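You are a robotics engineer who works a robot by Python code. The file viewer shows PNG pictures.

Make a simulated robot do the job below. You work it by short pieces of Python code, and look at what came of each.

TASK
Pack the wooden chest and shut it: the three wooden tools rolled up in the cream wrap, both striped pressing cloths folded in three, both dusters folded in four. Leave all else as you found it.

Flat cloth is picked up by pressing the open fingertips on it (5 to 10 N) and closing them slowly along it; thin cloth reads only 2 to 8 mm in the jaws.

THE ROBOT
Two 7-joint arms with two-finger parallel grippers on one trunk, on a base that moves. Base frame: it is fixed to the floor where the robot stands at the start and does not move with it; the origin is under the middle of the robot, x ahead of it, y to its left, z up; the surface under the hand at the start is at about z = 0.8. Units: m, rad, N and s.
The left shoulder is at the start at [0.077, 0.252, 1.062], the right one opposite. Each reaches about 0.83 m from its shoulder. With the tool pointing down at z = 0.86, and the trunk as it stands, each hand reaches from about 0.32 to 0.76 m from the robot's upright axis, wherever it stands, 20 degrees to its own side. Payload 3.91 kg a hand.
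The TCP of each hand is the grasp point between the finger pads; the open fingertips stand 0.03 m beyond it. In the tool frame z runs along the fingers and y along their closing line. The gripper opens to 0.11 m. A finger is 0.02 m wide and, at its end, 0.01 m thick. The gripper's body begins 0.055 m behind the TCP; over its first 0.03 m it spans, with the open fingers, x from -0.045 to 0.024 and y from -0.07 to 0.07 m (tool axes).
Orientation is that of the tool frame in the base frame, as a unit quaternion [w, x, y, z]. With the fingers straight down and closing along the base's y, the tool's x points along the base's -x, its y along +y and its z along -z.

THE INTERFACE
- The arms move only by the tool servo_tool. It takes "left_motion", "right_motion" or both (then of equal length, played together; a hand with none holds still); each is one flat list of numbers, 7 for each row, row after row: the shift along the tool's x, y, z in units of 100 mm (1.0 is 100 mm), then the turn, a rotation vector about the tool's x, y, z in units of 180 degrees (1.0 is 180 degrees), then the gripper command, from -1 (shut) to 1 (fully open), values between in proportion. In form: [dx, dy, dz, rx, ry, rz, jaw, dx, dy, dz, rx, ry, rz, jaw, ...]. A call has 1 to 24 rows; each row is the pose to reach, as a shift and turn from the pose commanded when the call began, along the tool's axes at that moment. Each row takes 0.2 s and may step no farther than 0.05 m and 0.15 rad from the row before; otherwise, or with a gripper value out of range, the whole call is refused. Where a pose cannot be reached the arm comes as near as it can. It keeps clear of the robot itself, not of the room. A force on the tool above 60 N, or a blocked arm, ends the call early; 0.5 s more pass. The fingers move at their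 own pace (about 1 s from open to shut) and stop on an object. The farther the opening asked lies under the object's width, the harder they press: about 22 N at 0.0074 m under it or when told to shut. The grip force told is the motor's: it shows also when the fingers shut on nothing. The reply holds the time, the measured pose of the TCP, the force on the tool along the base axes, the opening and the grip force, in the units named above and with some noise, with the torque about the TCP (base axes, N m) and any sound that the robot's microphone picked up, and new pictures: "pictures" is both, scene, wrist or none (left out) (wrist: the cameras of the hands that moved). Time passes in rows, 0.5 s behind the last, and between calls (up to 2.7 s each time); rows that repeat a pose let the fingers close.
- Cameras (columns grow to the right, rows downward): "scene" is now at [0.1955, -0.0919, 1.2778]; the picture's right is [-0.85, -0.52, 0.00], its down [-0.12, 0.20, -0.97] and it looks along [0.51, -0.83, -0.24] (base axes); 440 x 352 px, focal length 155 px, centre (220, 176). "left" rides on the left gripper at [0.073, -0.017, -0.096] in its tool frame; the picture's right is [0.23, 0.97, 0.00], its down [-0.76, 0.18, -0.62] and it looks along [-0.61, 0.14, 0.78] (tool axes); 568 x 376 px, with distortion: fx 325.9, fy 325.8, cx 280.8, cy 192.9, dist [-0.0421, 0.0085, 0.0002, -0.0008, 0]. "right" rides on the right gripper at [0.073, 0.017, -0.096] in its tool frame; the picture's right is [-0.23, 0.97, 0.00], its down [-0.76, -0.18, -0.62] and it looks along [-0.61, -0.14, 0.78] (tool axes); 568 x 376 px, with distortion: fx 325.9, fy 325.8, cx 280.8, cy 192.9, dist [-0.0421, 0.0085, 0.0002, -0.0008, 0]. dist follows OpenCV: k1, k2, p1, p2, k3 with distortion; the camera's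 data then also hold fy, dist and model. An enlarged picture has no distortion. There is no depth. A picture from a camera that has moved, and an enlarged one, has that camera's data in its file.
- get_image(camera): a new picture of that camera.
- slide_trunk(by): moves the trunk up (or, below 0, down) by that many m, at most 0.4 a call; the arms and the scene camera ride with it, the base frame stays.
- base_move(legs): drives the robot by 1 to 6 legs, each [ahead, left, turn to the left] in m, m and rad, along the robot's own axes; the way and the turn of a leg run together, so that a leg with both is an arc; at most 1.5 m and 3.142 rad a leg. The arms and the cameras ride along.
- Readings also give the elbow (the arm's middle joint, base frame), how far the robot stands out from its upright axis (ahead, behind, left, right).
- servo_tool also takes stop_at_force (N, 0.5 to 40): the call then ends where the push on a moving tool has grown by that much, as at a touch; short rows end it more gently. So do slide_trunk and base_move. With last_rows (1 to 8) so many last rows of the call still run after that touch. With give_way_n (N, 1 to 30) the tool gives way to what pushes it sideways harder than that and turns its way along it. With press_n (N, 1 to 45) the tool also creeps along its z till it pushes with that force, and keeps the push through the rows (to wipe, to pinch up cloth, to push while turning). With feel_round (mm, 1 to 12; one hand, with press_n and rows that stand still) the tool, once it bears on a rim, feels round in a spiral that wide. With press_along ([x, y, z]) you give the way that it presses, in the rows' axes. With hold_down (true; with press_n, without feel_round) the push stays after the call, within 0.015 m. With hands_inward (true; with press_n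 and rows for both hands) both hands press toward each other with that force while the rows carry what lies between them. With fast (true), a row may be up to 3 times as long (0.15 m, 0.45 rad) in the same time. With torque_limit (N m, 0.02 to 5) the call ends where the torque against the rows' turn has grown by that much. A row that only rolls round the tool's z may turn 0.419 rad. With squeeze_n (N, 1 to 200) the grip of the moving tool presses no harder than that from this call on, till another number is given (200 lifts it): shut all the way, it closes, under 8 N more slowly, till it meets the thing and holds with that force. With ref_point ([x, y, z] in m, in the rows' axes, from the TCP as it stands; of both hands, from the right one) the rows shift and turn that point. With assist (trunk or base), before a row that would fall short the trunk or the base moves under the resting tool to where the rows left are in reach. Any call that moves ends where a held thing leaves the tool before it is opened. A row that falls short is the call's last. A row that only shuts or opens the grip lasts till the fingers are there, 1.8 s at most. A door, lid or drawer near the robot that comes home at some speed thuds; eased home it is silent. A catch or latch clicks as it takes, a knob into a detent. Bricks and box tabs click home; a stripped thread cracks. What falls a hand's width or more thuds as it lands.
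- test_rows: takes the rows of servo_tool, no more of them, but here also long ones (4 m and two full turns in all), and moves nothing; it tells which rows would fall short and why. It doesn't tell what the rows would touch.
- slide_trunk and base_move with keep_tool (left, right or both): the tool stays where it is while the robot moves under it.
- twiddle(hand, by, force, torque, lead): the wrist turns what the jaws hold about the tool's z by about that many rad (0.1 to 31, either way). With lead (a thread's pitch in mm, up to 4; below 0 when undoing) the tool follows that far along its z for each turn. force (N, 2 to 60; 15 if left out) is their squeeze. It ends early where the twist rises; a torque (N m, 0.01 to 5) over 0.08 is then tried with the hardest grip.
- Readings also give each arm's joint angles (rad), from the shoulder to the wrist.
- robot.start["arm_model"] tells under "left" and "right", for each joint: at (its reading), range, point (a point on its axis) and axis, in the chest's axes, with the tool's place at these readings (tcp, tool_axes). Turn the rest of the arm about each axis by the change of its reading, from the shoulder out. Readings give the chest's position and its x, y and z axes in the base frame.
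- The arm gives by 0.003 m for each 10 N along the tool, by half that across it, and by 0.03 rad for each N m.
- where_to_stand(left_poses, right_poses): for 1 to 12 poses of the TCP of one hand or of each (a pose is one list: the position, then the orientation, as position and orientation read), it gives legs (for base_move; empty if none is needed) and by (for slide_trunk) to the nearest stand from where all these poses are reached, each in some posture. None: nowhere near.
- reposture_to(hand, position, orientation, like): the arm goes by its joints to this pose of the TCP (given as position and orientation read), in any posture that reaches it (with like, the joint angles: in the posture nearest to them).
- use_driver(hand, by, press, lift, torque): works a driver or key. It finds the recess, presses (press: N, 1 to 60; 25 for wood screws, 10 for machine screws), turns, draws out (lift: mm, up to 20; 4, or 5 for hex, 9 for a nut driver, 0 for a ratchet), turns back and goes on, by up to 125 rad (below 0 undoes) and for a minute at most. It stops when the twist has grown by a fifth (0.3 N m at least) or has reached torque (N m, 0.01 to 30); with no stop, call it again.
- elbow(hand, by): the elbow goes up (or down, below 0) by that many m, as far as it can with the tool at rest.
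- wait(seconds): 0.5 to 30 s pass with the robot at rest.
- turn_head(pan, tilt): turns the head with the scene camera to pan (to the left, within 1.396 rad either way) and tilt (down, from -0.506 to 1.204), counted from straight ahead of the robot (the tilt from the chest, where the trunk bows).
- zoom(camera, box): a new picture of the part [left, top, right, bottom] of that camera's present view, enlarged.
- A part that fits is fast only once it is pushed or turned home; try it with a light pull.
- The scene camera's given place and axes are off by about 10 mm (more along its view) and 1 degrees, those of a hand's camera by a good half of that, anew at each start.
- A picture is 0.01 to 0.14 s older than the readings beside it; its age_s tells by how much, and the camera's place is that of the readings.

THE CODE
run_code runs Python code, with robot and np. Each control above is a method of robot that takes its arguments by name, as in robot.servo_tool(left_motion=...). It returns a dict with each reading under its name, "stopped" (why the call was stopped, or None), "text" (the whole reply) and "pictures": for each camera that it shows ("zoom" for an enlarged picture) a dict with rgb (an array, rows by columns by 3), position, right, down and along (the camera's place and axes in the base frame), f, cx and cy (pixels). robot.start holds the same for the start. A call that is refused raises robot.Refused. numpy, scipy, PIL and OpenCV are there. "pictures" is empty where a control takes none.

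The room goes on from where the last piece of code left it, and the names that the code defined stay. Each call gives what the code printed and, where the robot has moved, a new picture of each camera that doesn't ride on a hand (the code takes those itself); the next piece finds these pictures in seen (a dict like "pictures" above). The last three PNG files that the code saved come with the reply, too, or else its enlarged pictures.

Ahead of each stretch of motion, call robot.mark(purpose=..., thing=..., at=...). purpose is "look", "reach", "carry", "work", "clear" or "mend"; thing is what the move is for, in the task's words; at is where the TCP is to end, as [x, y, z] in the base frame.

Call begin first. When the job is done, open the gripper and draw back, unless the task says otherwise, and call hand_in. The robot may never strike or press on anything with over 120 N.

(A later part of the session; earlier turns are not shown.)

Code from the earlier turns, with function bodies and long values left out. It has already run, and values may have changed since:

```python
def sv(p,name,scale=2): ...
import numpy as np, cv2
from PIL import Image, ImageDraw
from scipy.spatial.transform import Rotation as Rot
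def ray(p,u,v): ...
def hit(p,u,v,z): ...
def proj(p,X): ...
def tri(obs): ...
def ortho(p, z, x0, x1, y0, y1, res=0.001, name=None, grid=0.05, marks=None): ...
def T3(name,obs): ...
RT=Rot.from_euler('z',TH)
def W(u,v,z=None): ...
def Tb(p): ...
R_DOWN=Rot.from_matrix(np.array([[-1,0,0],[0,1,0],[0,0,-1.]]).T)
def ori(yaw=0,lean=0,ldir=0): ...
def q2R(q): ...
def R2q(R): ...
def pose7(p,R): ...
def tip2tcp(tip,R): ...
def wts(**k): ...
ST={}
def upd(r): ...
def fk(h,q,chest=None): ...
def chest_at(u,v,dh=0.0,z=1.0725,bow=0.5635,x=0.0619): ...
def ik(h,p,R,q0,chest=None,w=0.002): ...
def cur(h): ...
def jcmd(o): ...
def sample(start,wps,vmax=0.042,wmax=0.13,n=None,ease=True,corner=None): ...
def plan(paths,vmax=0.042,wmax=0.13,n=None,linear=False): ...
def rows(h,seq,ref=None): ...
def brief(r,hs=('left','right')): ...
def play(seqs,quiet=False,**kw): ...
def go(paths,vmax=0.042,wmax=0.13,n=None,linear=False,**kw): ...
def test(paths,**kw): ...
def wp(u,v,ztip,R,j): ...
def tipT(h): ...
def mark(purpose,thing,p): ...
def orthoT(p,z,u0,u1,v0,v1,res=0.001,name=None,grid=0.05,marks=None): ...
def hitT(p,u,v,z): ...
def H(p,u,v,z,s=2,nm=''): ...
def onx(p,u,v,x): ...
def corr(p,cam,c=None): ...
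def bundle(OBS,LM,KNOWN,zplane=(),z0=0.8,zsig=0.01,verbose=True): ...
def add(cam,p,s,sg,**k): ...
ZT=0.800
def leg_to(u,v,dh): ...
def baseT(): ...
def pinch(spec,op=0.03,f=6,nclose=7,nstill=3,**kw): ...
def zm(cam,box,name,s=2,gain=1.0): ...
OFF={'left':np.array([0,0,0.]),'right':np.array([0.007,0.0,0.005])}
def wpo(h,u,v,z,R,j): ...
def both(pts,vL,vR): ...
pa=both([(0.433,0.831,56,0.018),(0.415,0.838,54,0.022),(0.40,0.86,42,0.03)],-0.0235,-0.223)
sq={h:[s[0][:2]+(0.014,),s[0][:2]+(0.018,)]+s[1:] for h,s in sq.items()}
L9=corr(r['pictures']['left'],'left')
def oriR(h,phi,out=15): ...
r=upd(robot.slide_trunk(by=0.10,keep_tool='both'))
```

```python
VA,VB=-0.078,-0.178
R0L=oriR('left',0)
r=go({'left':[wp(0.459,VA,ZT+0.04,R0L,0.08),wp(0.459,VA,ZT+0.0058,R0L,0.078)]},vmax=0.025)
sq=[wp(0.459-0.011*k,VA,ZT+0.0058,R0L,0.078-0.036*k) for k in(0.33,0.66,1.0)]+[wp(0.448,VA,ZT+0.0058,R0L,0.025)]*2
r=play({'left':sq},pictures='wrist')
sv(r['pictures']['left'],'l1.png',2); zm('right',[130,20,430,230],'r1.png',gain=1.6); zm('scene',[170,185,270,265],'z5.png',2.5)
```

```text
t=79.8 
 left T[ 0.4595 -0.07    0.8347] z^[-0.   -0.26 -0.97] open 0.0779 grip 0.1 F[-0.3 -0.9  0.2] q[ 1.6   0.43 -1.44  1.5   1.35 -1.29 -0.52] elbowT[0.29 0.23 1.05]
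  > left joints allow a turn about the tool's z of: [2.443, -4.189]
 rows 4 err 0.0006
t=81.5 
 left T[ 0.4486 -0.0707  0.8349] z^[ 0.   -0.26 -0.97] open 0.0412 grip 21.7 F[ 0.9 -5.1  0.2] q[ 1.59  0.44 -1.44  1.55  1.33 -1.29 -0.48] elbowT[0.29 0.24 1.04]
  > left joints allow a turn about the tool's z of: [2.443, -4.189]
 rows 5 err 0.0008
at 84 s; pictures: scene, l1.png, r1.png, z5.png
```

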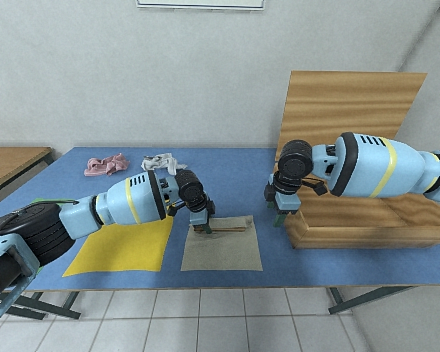

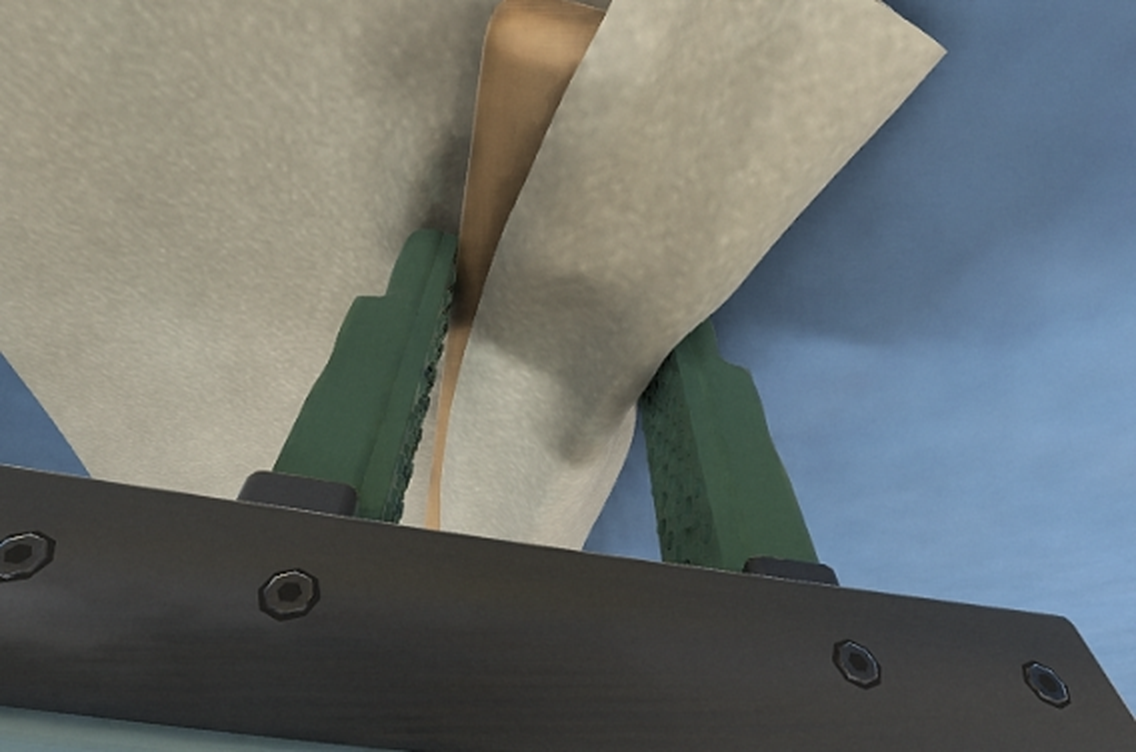

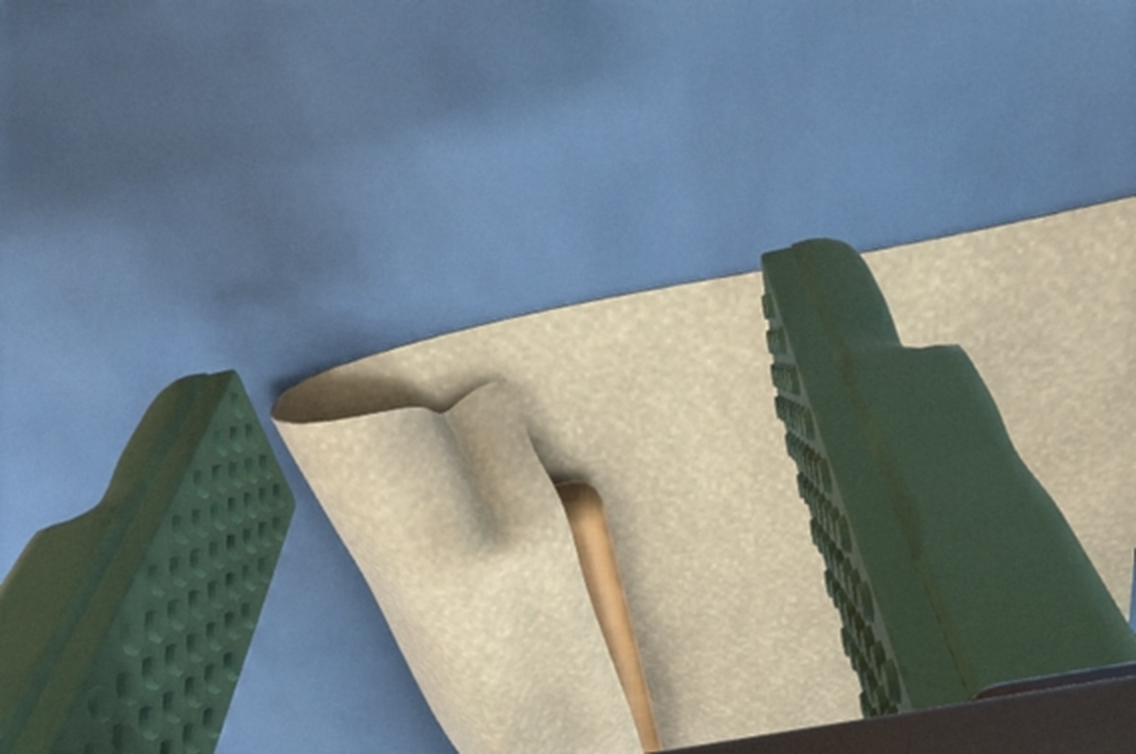

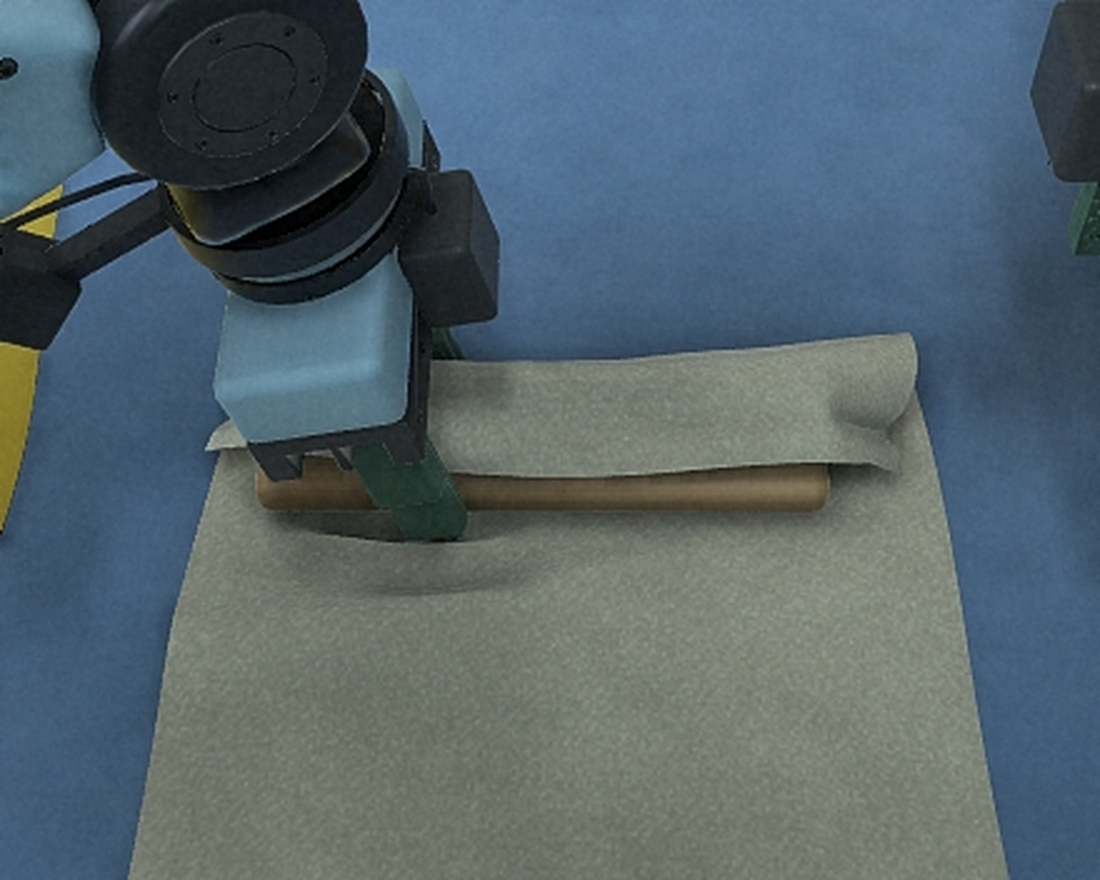

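```python
mark('work','cream wrap',wp(0.431,VA,ZT+.033,oriR('left',70),0)[0])
def arcA(phi):
    a=np.radians(phi); return wp(0.428+0.0206*np.cos(a)-0.0045*np.sin(a),VA,ZT+0.0062*np.cos(a)+0.033*np.sin(a),oriR('left',phi),0.025)
pa={'left':[arcA(p_) for p_ in(14,28,42,56,70)],'right':[wpo('right',0.445,-0.20,ZT+0.10,oriR('right',-15),0.06),wpo('right',0.443,VB-0.016,ZT+0.075,oriR('right',-20),0.06)]}
t_=test(pa,wmax=0.11)
if 'every row is in reach' in t_['text']:
    r=go(pa,wmax=0.11,pictures='wrist')
    sv(r['pictures']['left'],'l1.png',2); zm('right',[100,0,460,260],'r1.png',gain=1.6); zm('scene',[170,185,270,265],'z5.png',2.5)
```

```text
N 12 every row is in reach
t=88.0 
 left T[ 0.4036 -0.0695  0.8438] z^[ 0.91 -0.26 -0.33] open 0.0412 grip 21.9 F[ 0.3 -4.4 -1. ] q[ 1.29  0.58 -1.71  2.06 -0.46 -1.29  0.15] elbowT[0.22 0.28 0.97]
 right T[ 0.4601 -0.2014  0.907 ] z^[-0.33  0.26 -0.91] open 0.0602 grip 0.1 F[ 0.4 -0.8  0.1] q[ 1.85  0.35 -1.61  1.24  1.92 -1.47 -0.7 ] elbowT[ 0.31 -0.47  1.12]
  > left joints allow a turn about the tool's z of: [4.014, -4.189]
  > right joints allow a turn about the tool's z of: [4.014, -2.269]
 rows 12 err 0.0010
at 91 s; pictures: scene, l1.png, r1.png, z5.png
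```

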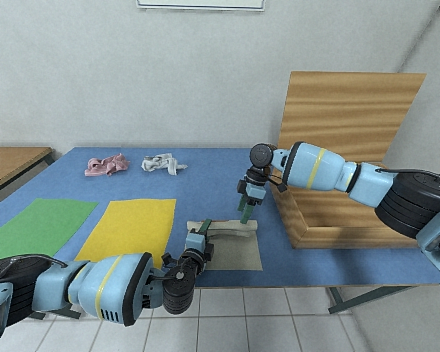

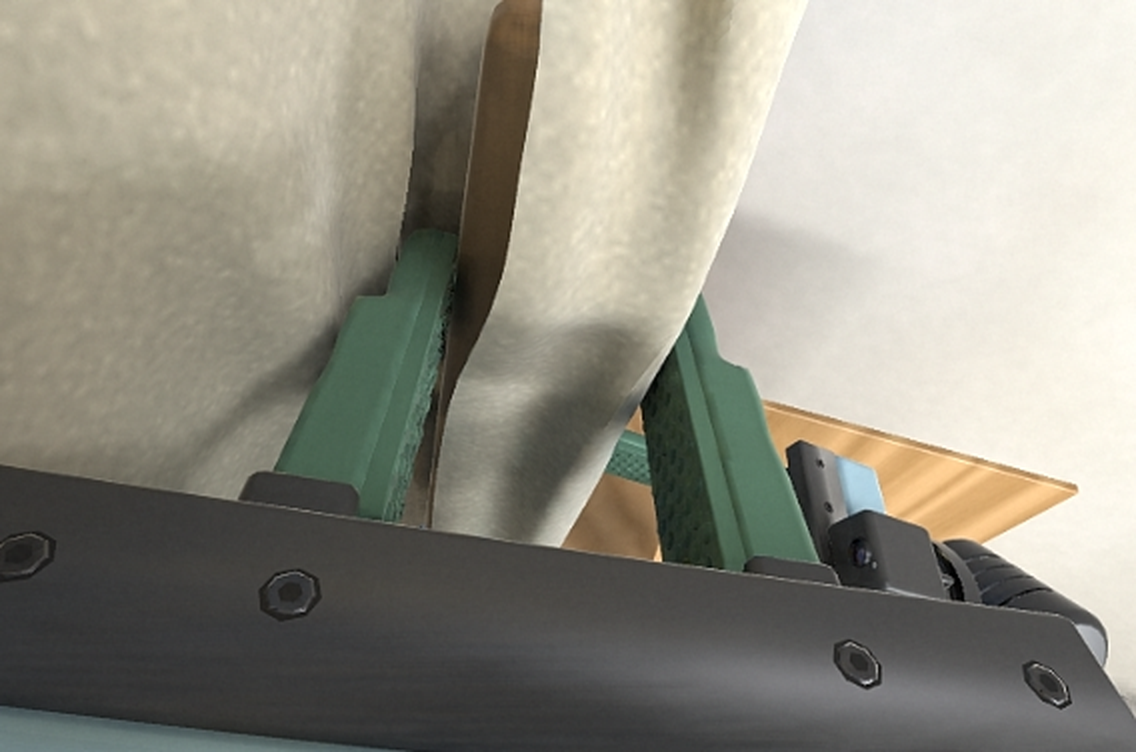

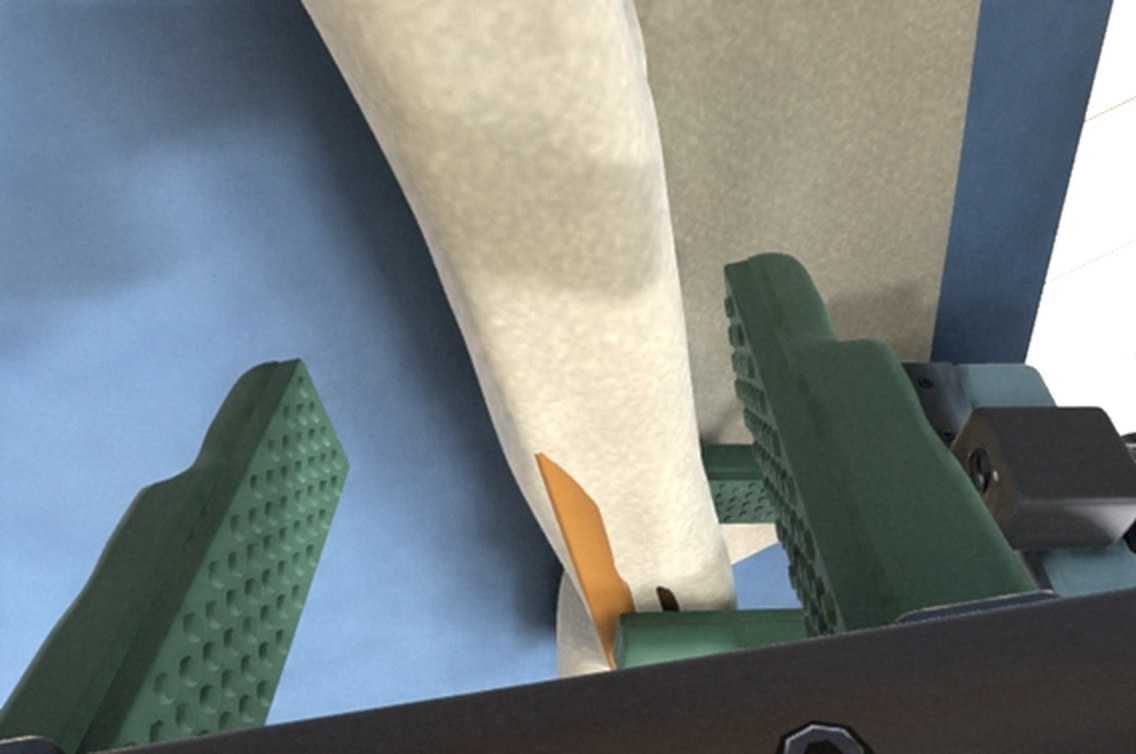

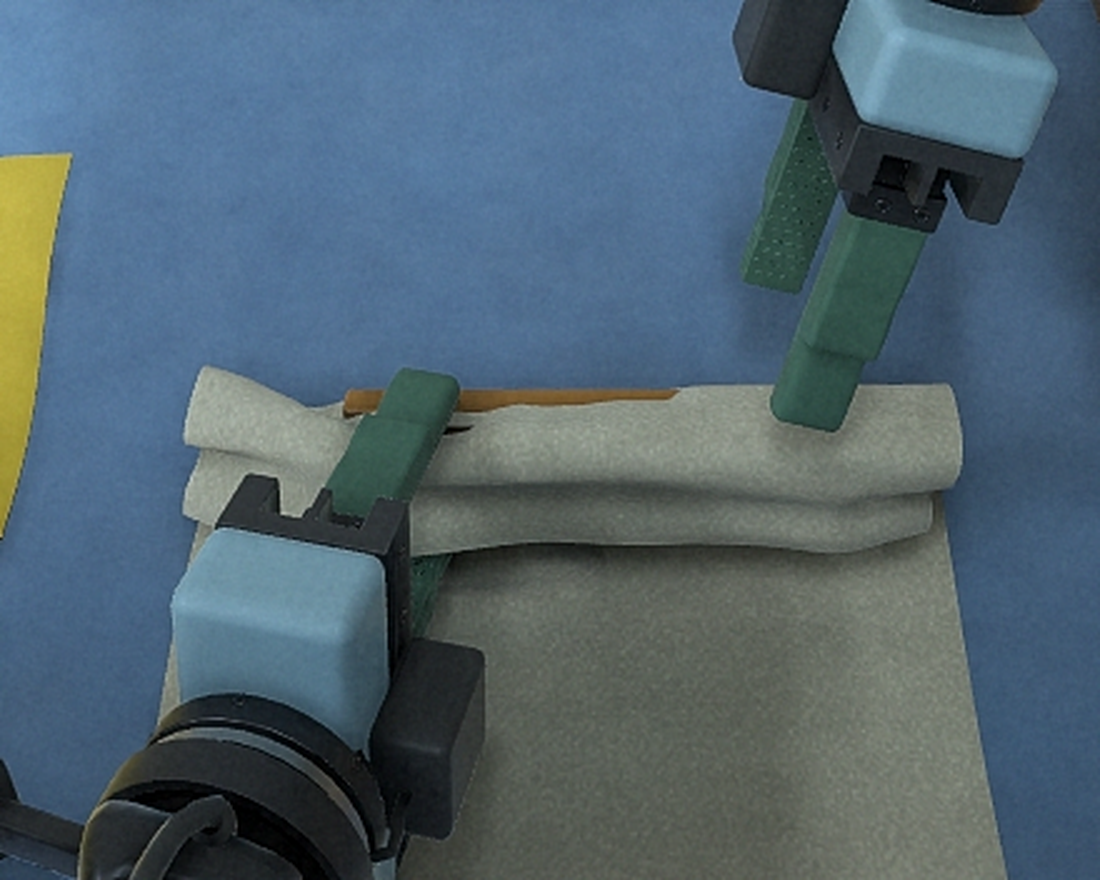

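```python
zm('right',[230,130,380,250],'r1.png',gain=1.2); zm('scene',[182,205,252,261],'z5.png',2.5); zm('left',[180,0,420,280],'l1.png')
```

```text
at 96 s; pictures: r1.png, z5.png, l1.png
```

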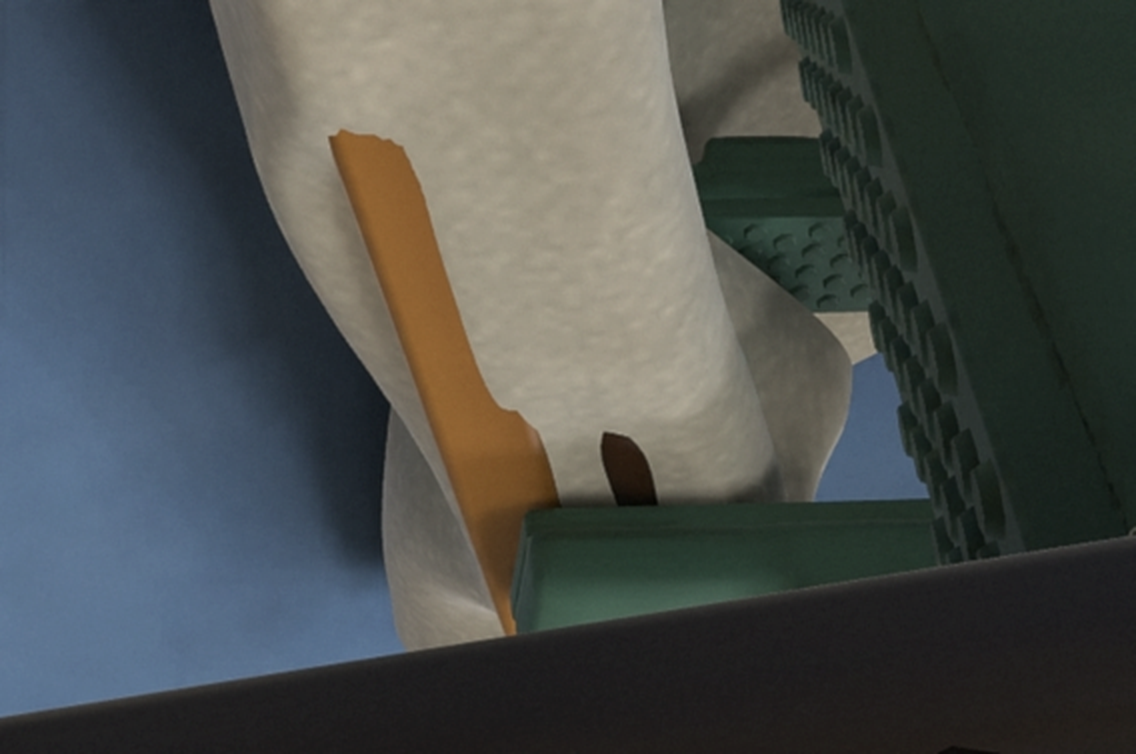

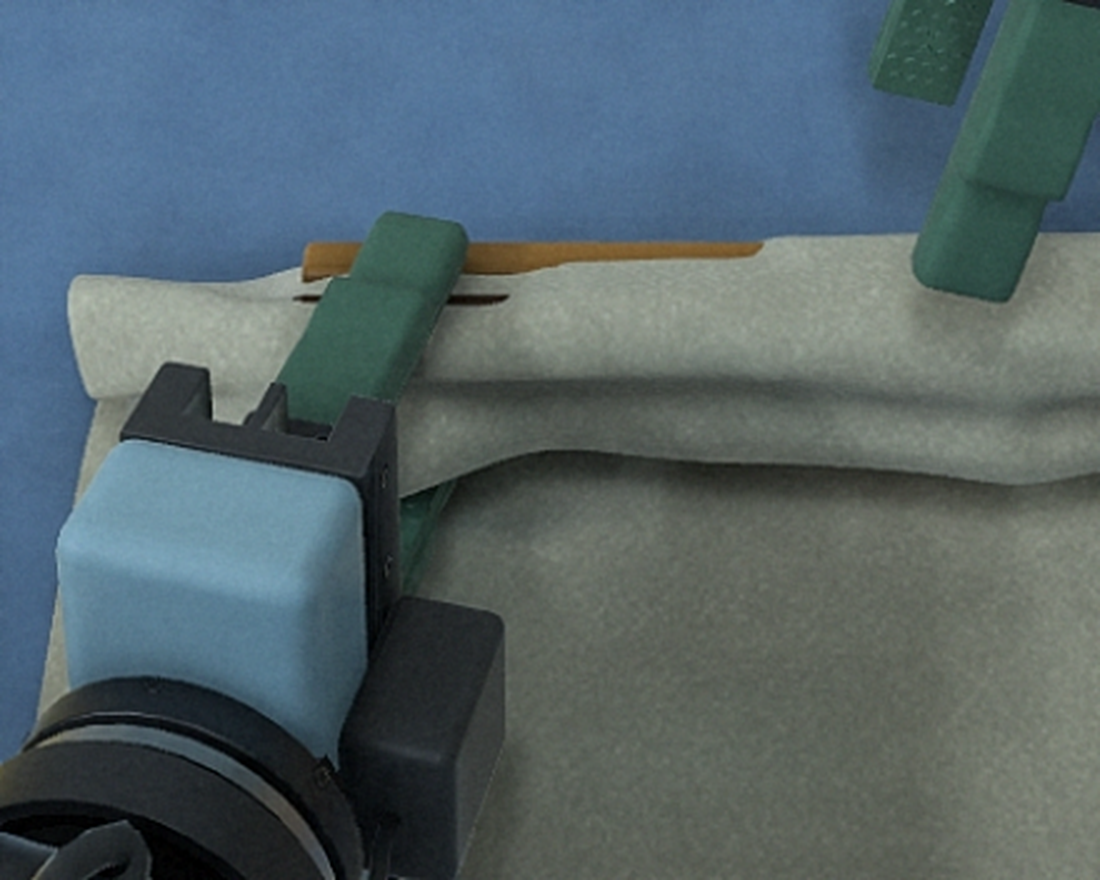

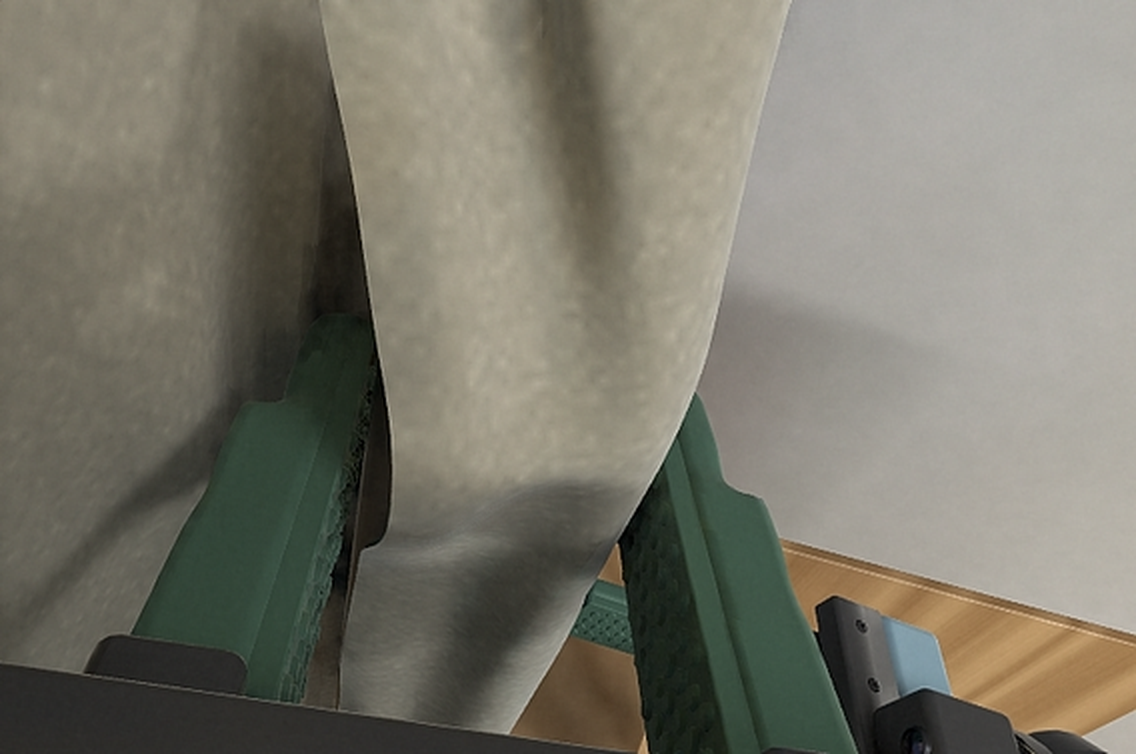

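```python
R10=corr(r['pictures']['right'],'right')
RB=oriR('right',-20)
def wp3(h,c,R,depth,j):
    """tips 'depth' beyond centre c (table frame) along the fingers"""
    t=np.array(c)+RT.inv().apply(R.apply([0,0,depth])); return wpo(h,t[0],t[1],t[2],R,j)
cB=[0.424,VB,0.835]
g=wp3('right',cB,RB,0.016,0.058)
im=R10['rgb'].copy()
for sy in(-1,1):
    for sx in(-1,1):
        uv=proj(R10,g[0]+RB.apply([0.01*sx,0.029*sy,0.012]))[0]; cv2.circle(im,(int(uv[0]),int(uv[1])),2,(255,0,0),-1)
Image.fromarray(im).resize((1136,752)).save('r1.png'); print(Tb(g[0]))
```

```text
[ 0.43562513 -0.18162347  0.85270743]
at 96 s; pictures: r1.png
```

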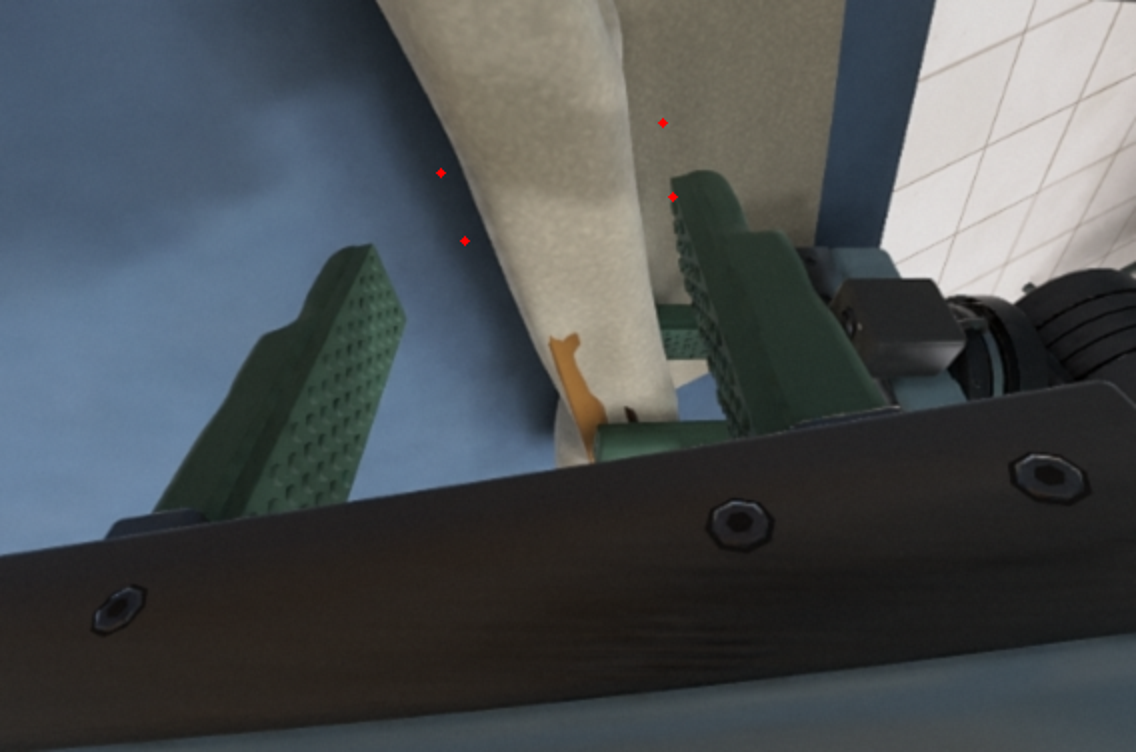

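```python
VB=-0.165
cB=[0.426,VB,0.835]
g=wp3('right',cB,RB,0.017,0.056)
mark('work','cream wrap',g[0])
r=go({'right':[wp3('right',cB,RB,-0.025,0.058),g]},vmax=0.025,quiet=True)
r=play({'right':[g[:2]+(0.0,)]*3},squeeze_n=5,pictures='wrist')
sv(r['pictures']['right'],'r1.png',2)
```

```text
t=99.7 
 right T[ 0.437  -0.1683  0.8517] z^[-0.33  0.26 -0.91] open 0.0412 grip 0.1 F[ 0.6 -0.6 -0.5] q[ 1.78  0.29 -1.67  1.25  1.87 -1.35 -0.64] elbowT[ 0.31 -0.45  1.09]
  > right joints allow a turn about the tool's z of: [4.014, -2.269]
 rows 3 err 0.0003
at 100 s; pictures: scene, r1.png
```

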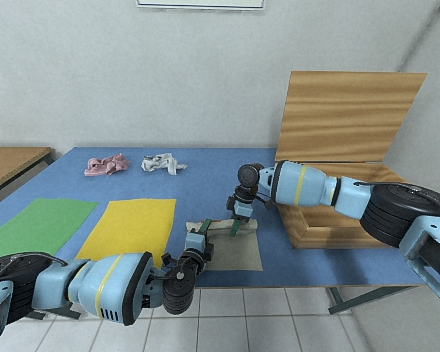

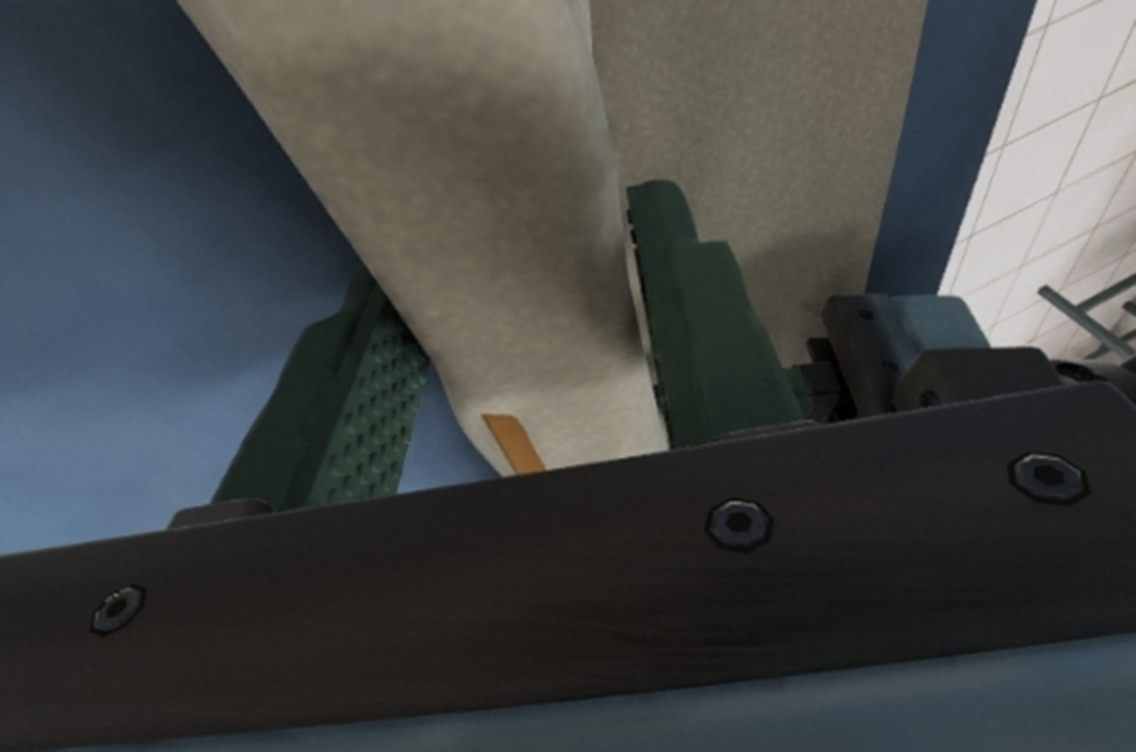

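```python
r=upd(robot.wait(seconds=0.8)); brief(r)
sv(robot.get_image(camera='right')['pictures']['right'],'r1.png',2)
```

```text
t=104.3 
 left T[ 0.4036 -0.0695  0.8435] z^[ 0.91 -0.26 -0.34] open 0.0412 grip 21.8 F[ 0.6 -2.9 -0.7] q[ 1.31  0.58 -1.73  2.07 -0.45 -1.3   0.16] elbowT[0.22 0.28 0.98]
 right T[ 0.4369 -0.1686  0.8526] z^[-0.33  0.26 -0.91] open 0.0296 grip 3.7 F[ 0.5 -1.7 -0.5] q[ 1.78  0.3  -1.67  1.25  1.87 -1.35 -0.64] elbowT[ 0.31 -0.45  1.09]
at 105 s; pictures: scene, r1.png
```

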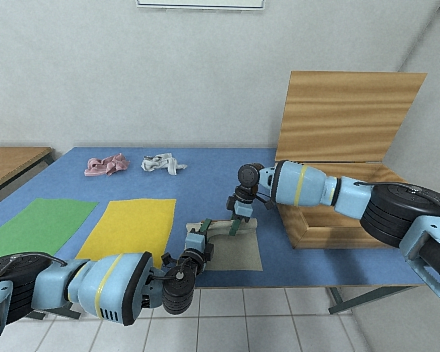

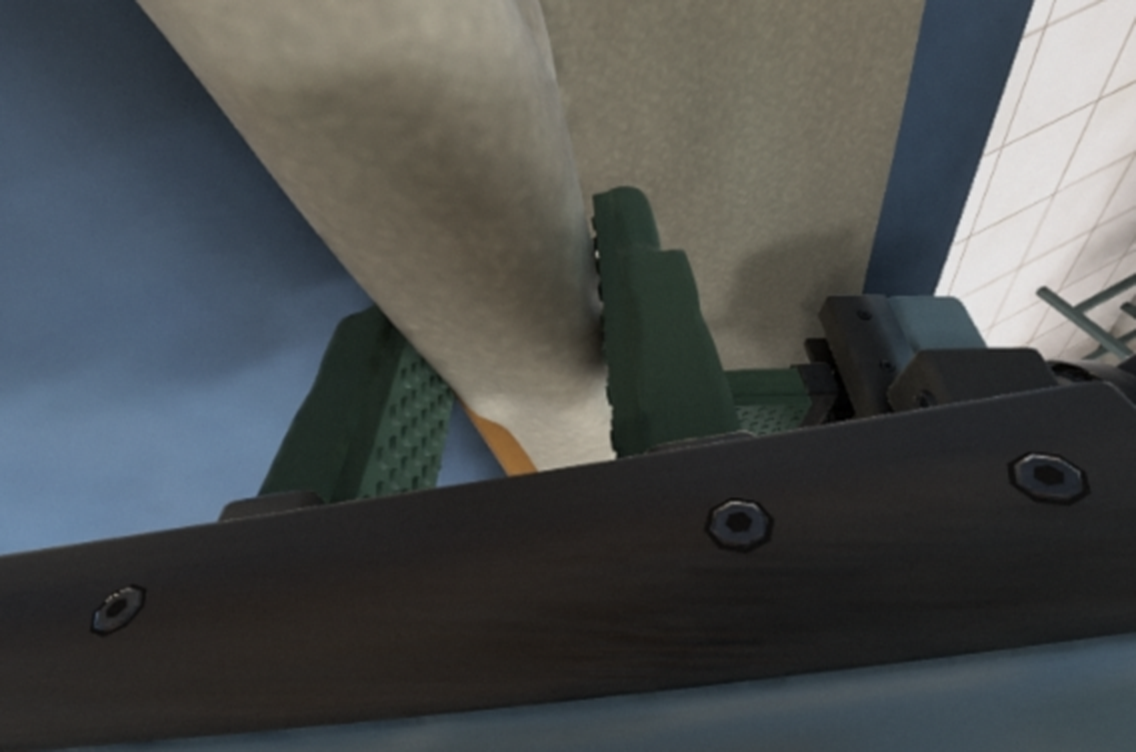

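```python
p0,R_=cur('left'); zf=R_.apply([0,0,1]); yf=R_.apply([0,1,0]); print(RT.inv().apply(yf))
mark('clear','cream wrap',p0+0.008*yf-0.05*zf)
sq=[(p0+0.002*yf,R_,0.048),(p0+0.006*yf,R_,0.056),(p0+0.0075*yf,R_,0.056),(p0+0.0075*yf-0.015*zf,R_,0.056),(p0+0.0075*yf-0.035*zf,R_,0.056),(p0+0.012*yf-0.06*zf,R_,0.056)]
r=play({'left':sq},pictures='wrist'); brief(r,['right'])
sv(r['pictures']['left'],'l1.png',2); zm('scene',[170,185,270,265],'z5.png',2.5); sv(robot.get_image(camera='right')['pictures']['right'],'r1.png',2)
```

```text
[3.49568985e-01 4.50915169e-04 9.36910519e-01]
t=107.6 
 left T[ 0.3523 -0.0541  0.8747] z^[ 0.91 -0.26 -0.33] open 0.0562 grip 0.0 F[-0.5 -4.5  0.2] q[ 1.28  0.64 -1.75  2.28 -0.49 -1.44  0.11] elbowT[0.21 0.3  0.98]
  > left joints allow a turn about the tool's z of: [3.84, -4.189]
 rows 6 err 0.0012
t=107.6 
 right T[ 0.4367 -0.1682  0.8521] z^[-0.33  0.26 -0.91] open 0.0279 grip 5.6 F[ 1.  -0.3 -0.5] q[ 1.78  0.29 -1.67  1.25  1.87 -1.35 -0.64] elbowT[ 0.31 -0.45  1.09]
  > left joints allow a turn about the tool's z of: [3.84, -4.189]
at 108 s; pictures: scene, l1.png, z5.png, r1.png
```

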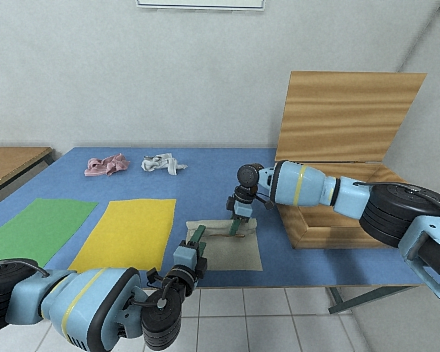

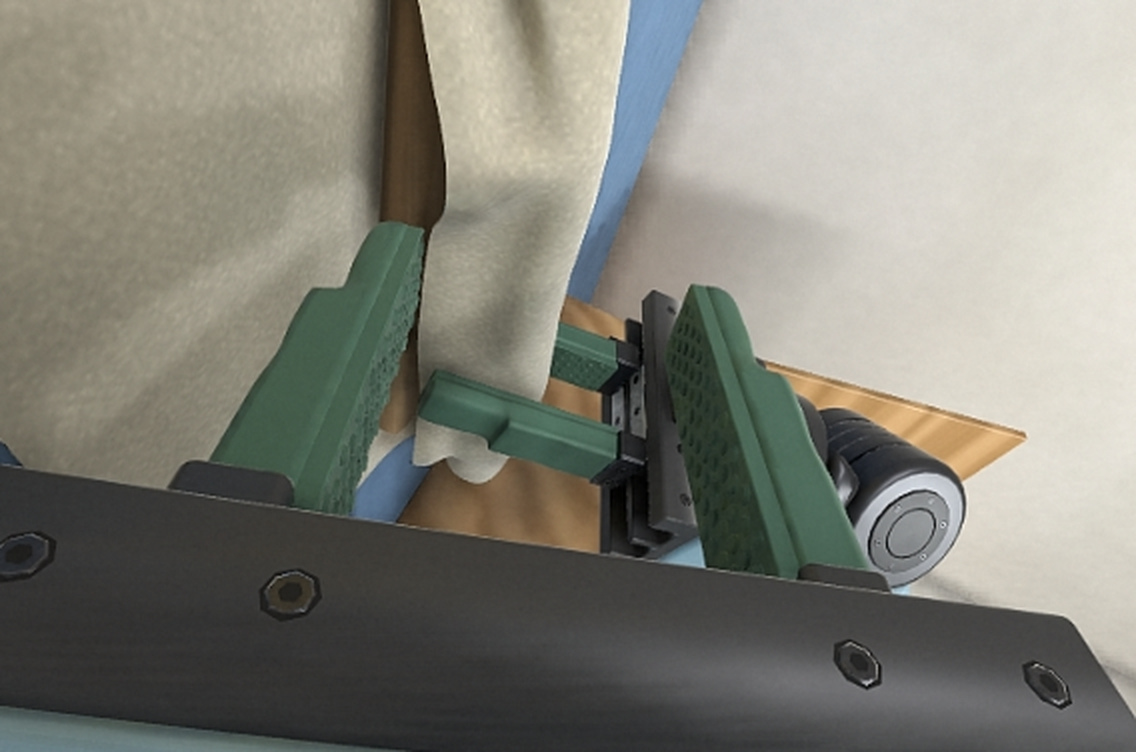

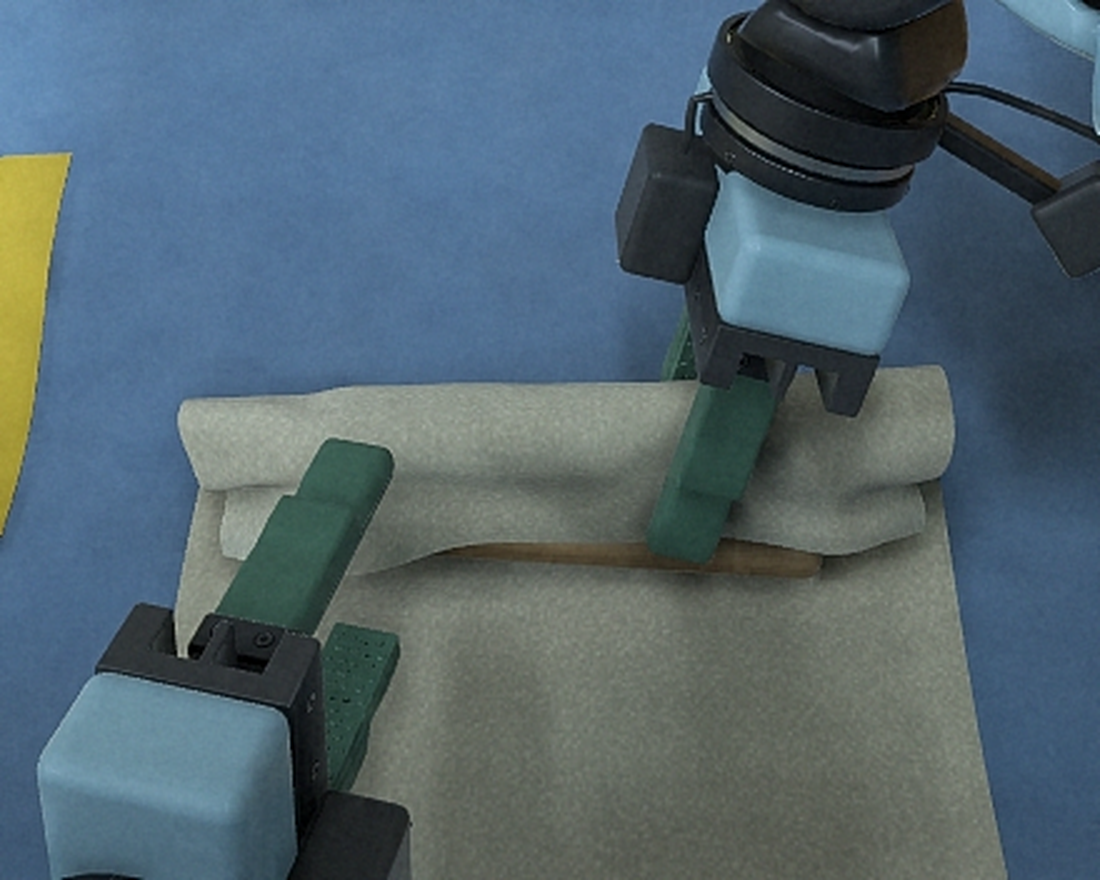

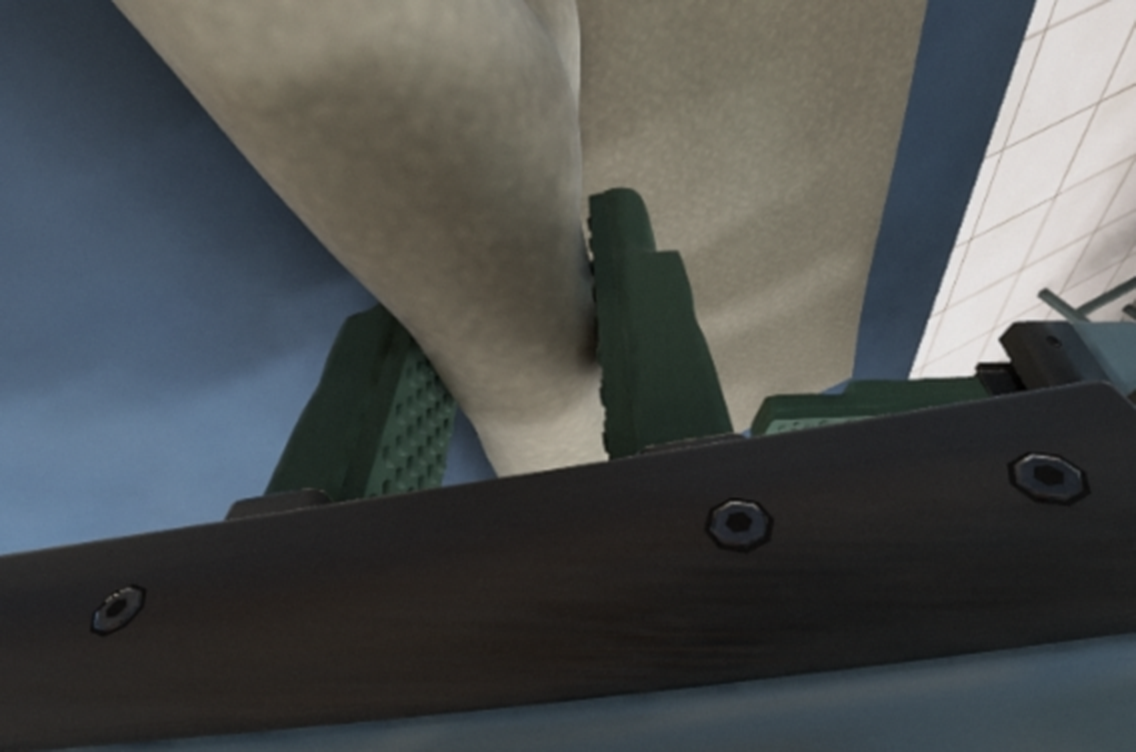

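```python
L11=corr(r['pictures']['left'],'left')
Z11=zm('scene',[185,212,265,252],'z5.png',2.5,gain=1.3); ZL=zm('left',[130,120,330,270],'l1.png',gain=1.3)
for u,v in [(390,0),(381,215),(383,425)]: H(L11,u,v,0.803)
print(tipT('right')-OFF['right'])
```

```text
[ 0.411  -0.0319  0.803 ]
 [ 0.4077 -0.0914  0.803 ]
 [ 0.4086 -0.2075  0.803 ]
[ 0.41986435 -0.16051515  0.819833  ]
at 108 s; pictures: z5.png, l1.png
```

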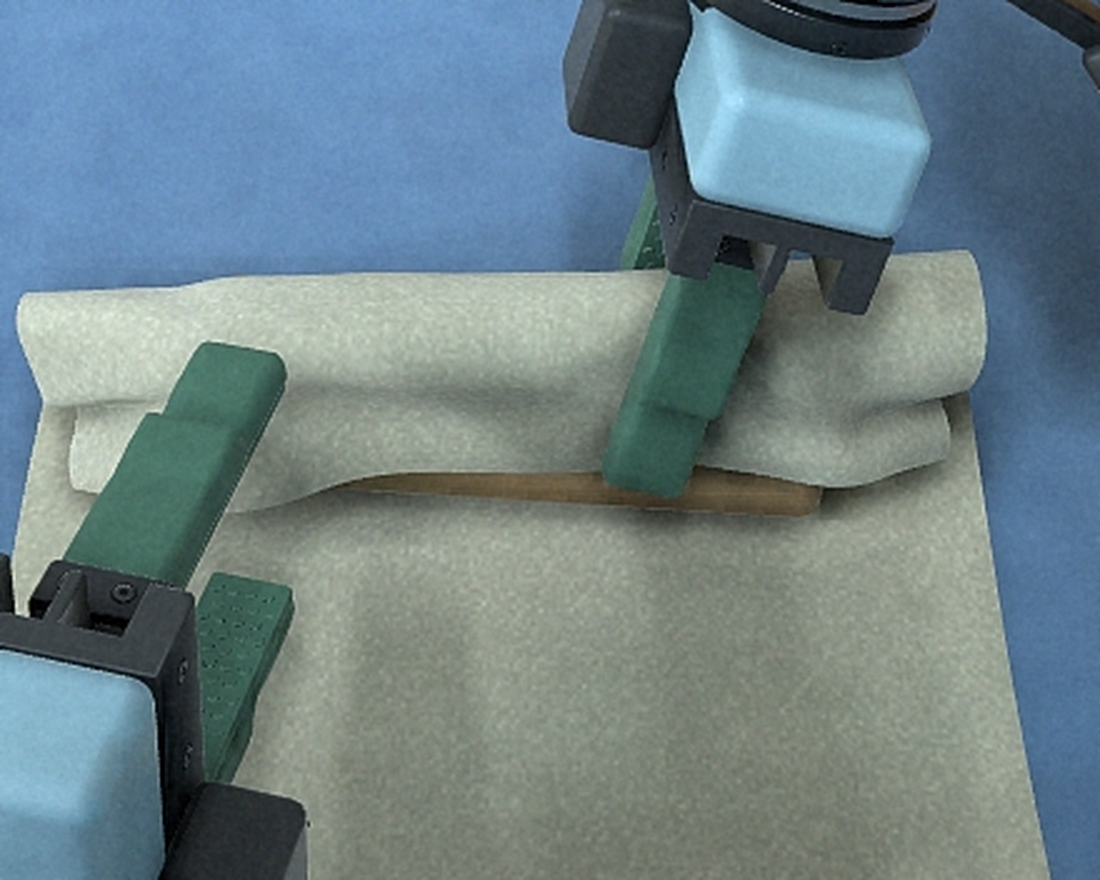

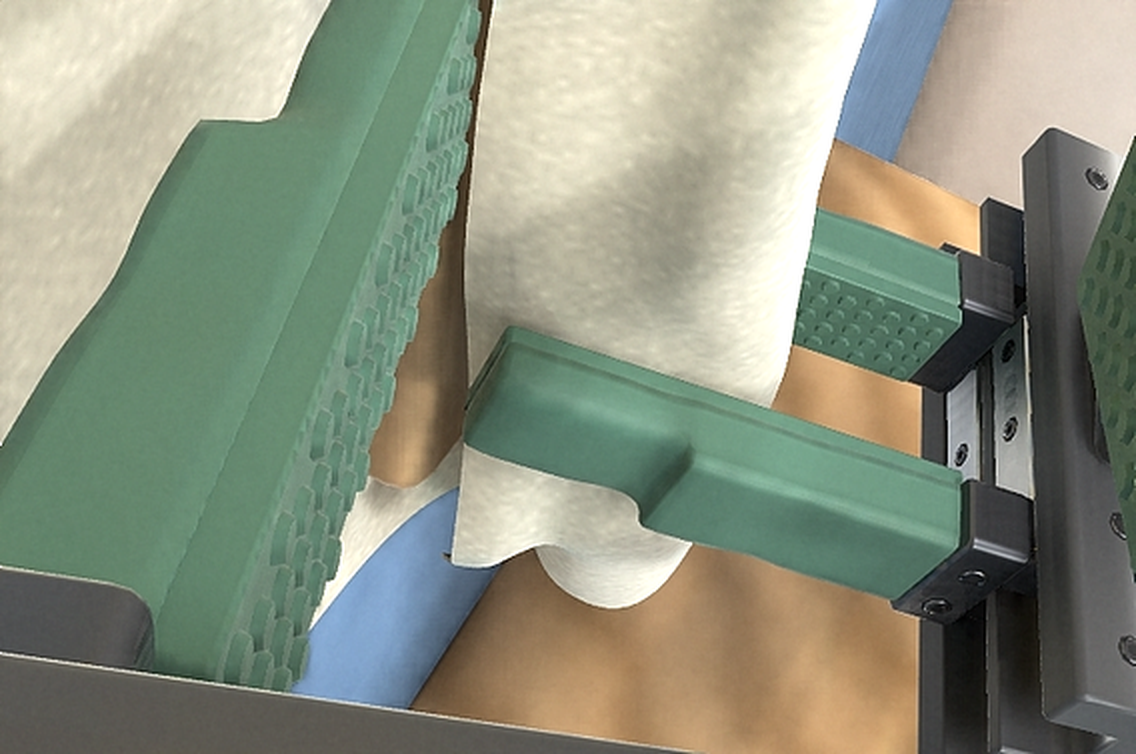

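```python
for u,v in [(800,515),(600,504),(370,490)]: H(Z11,u,v,0.803,2.5)
R0R=oriR('right',0); vb=-0.1605
mark('mend','pale wooden tool',wpo('right',0.4185,vb,0.806,R0R,0)[0])
r=go({'right':[wpo('right',0.4185,vb,0.8205,R0R,0.0)]},n=4)
r=play({'right':[wpo('right',0.4185,vb,0.8185,R0R,0.035),wpo('right',0.4185,vb,0.814,R0R,0.037),wpo('right',0.4185,vb,0.809,R0R,0.037),wpo('right',0.4185,vb,0.8062,R0R,0.037)]},pictures='wrist')
sv(r['pictures']['right'],'r1.png',2)
Z11=zm('scene',[180,205,270,265],'z5.png',2.5,gain=1.3); sv(robot.get_image(camera='left')['pictures']['left'],'l1.png',2)
```

```text
[ 0.4078 -0.1992  0.803 ]
 [ 0.4103 -0.1477  0.803 ]
 [ 0.4135 -0.0882  0.803 ]
t=108.9 
 right T[ 0.4262 -0.1679  0.8551] z^[ 0.    0.26 -0.97] open 0.0279 grip 5.5 F[ 0.5 -0.5 -1.1] q[ 1.85  0.41 -1.76  1.63  1.52 -1.09 -0.36] elbowT[ 0.3  -0.49  1.11]
  > right joints allow a turn about the tool's z of: [3.316, -2.618]
 rows 4 err 0.0010
t=110.2 
 right T[ 0.4251 -0.1687  0.8402] z^[-0.    0.26 -0.97] open 0.0370 grip 0.3 F[ 1.3 -0.3  2. ] q[ 1.83  0.41 -1.77  1.62  1.5  -1.08 -0.38] elbowT[ 0.3  -0.49  1.11]
  > right joints allow a turn about the tool's z of: [3.316, -2.618]
 rows 4 err 0.0006
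at 110 s; pictures: scene, r1.png, z5.png, l1.png
```

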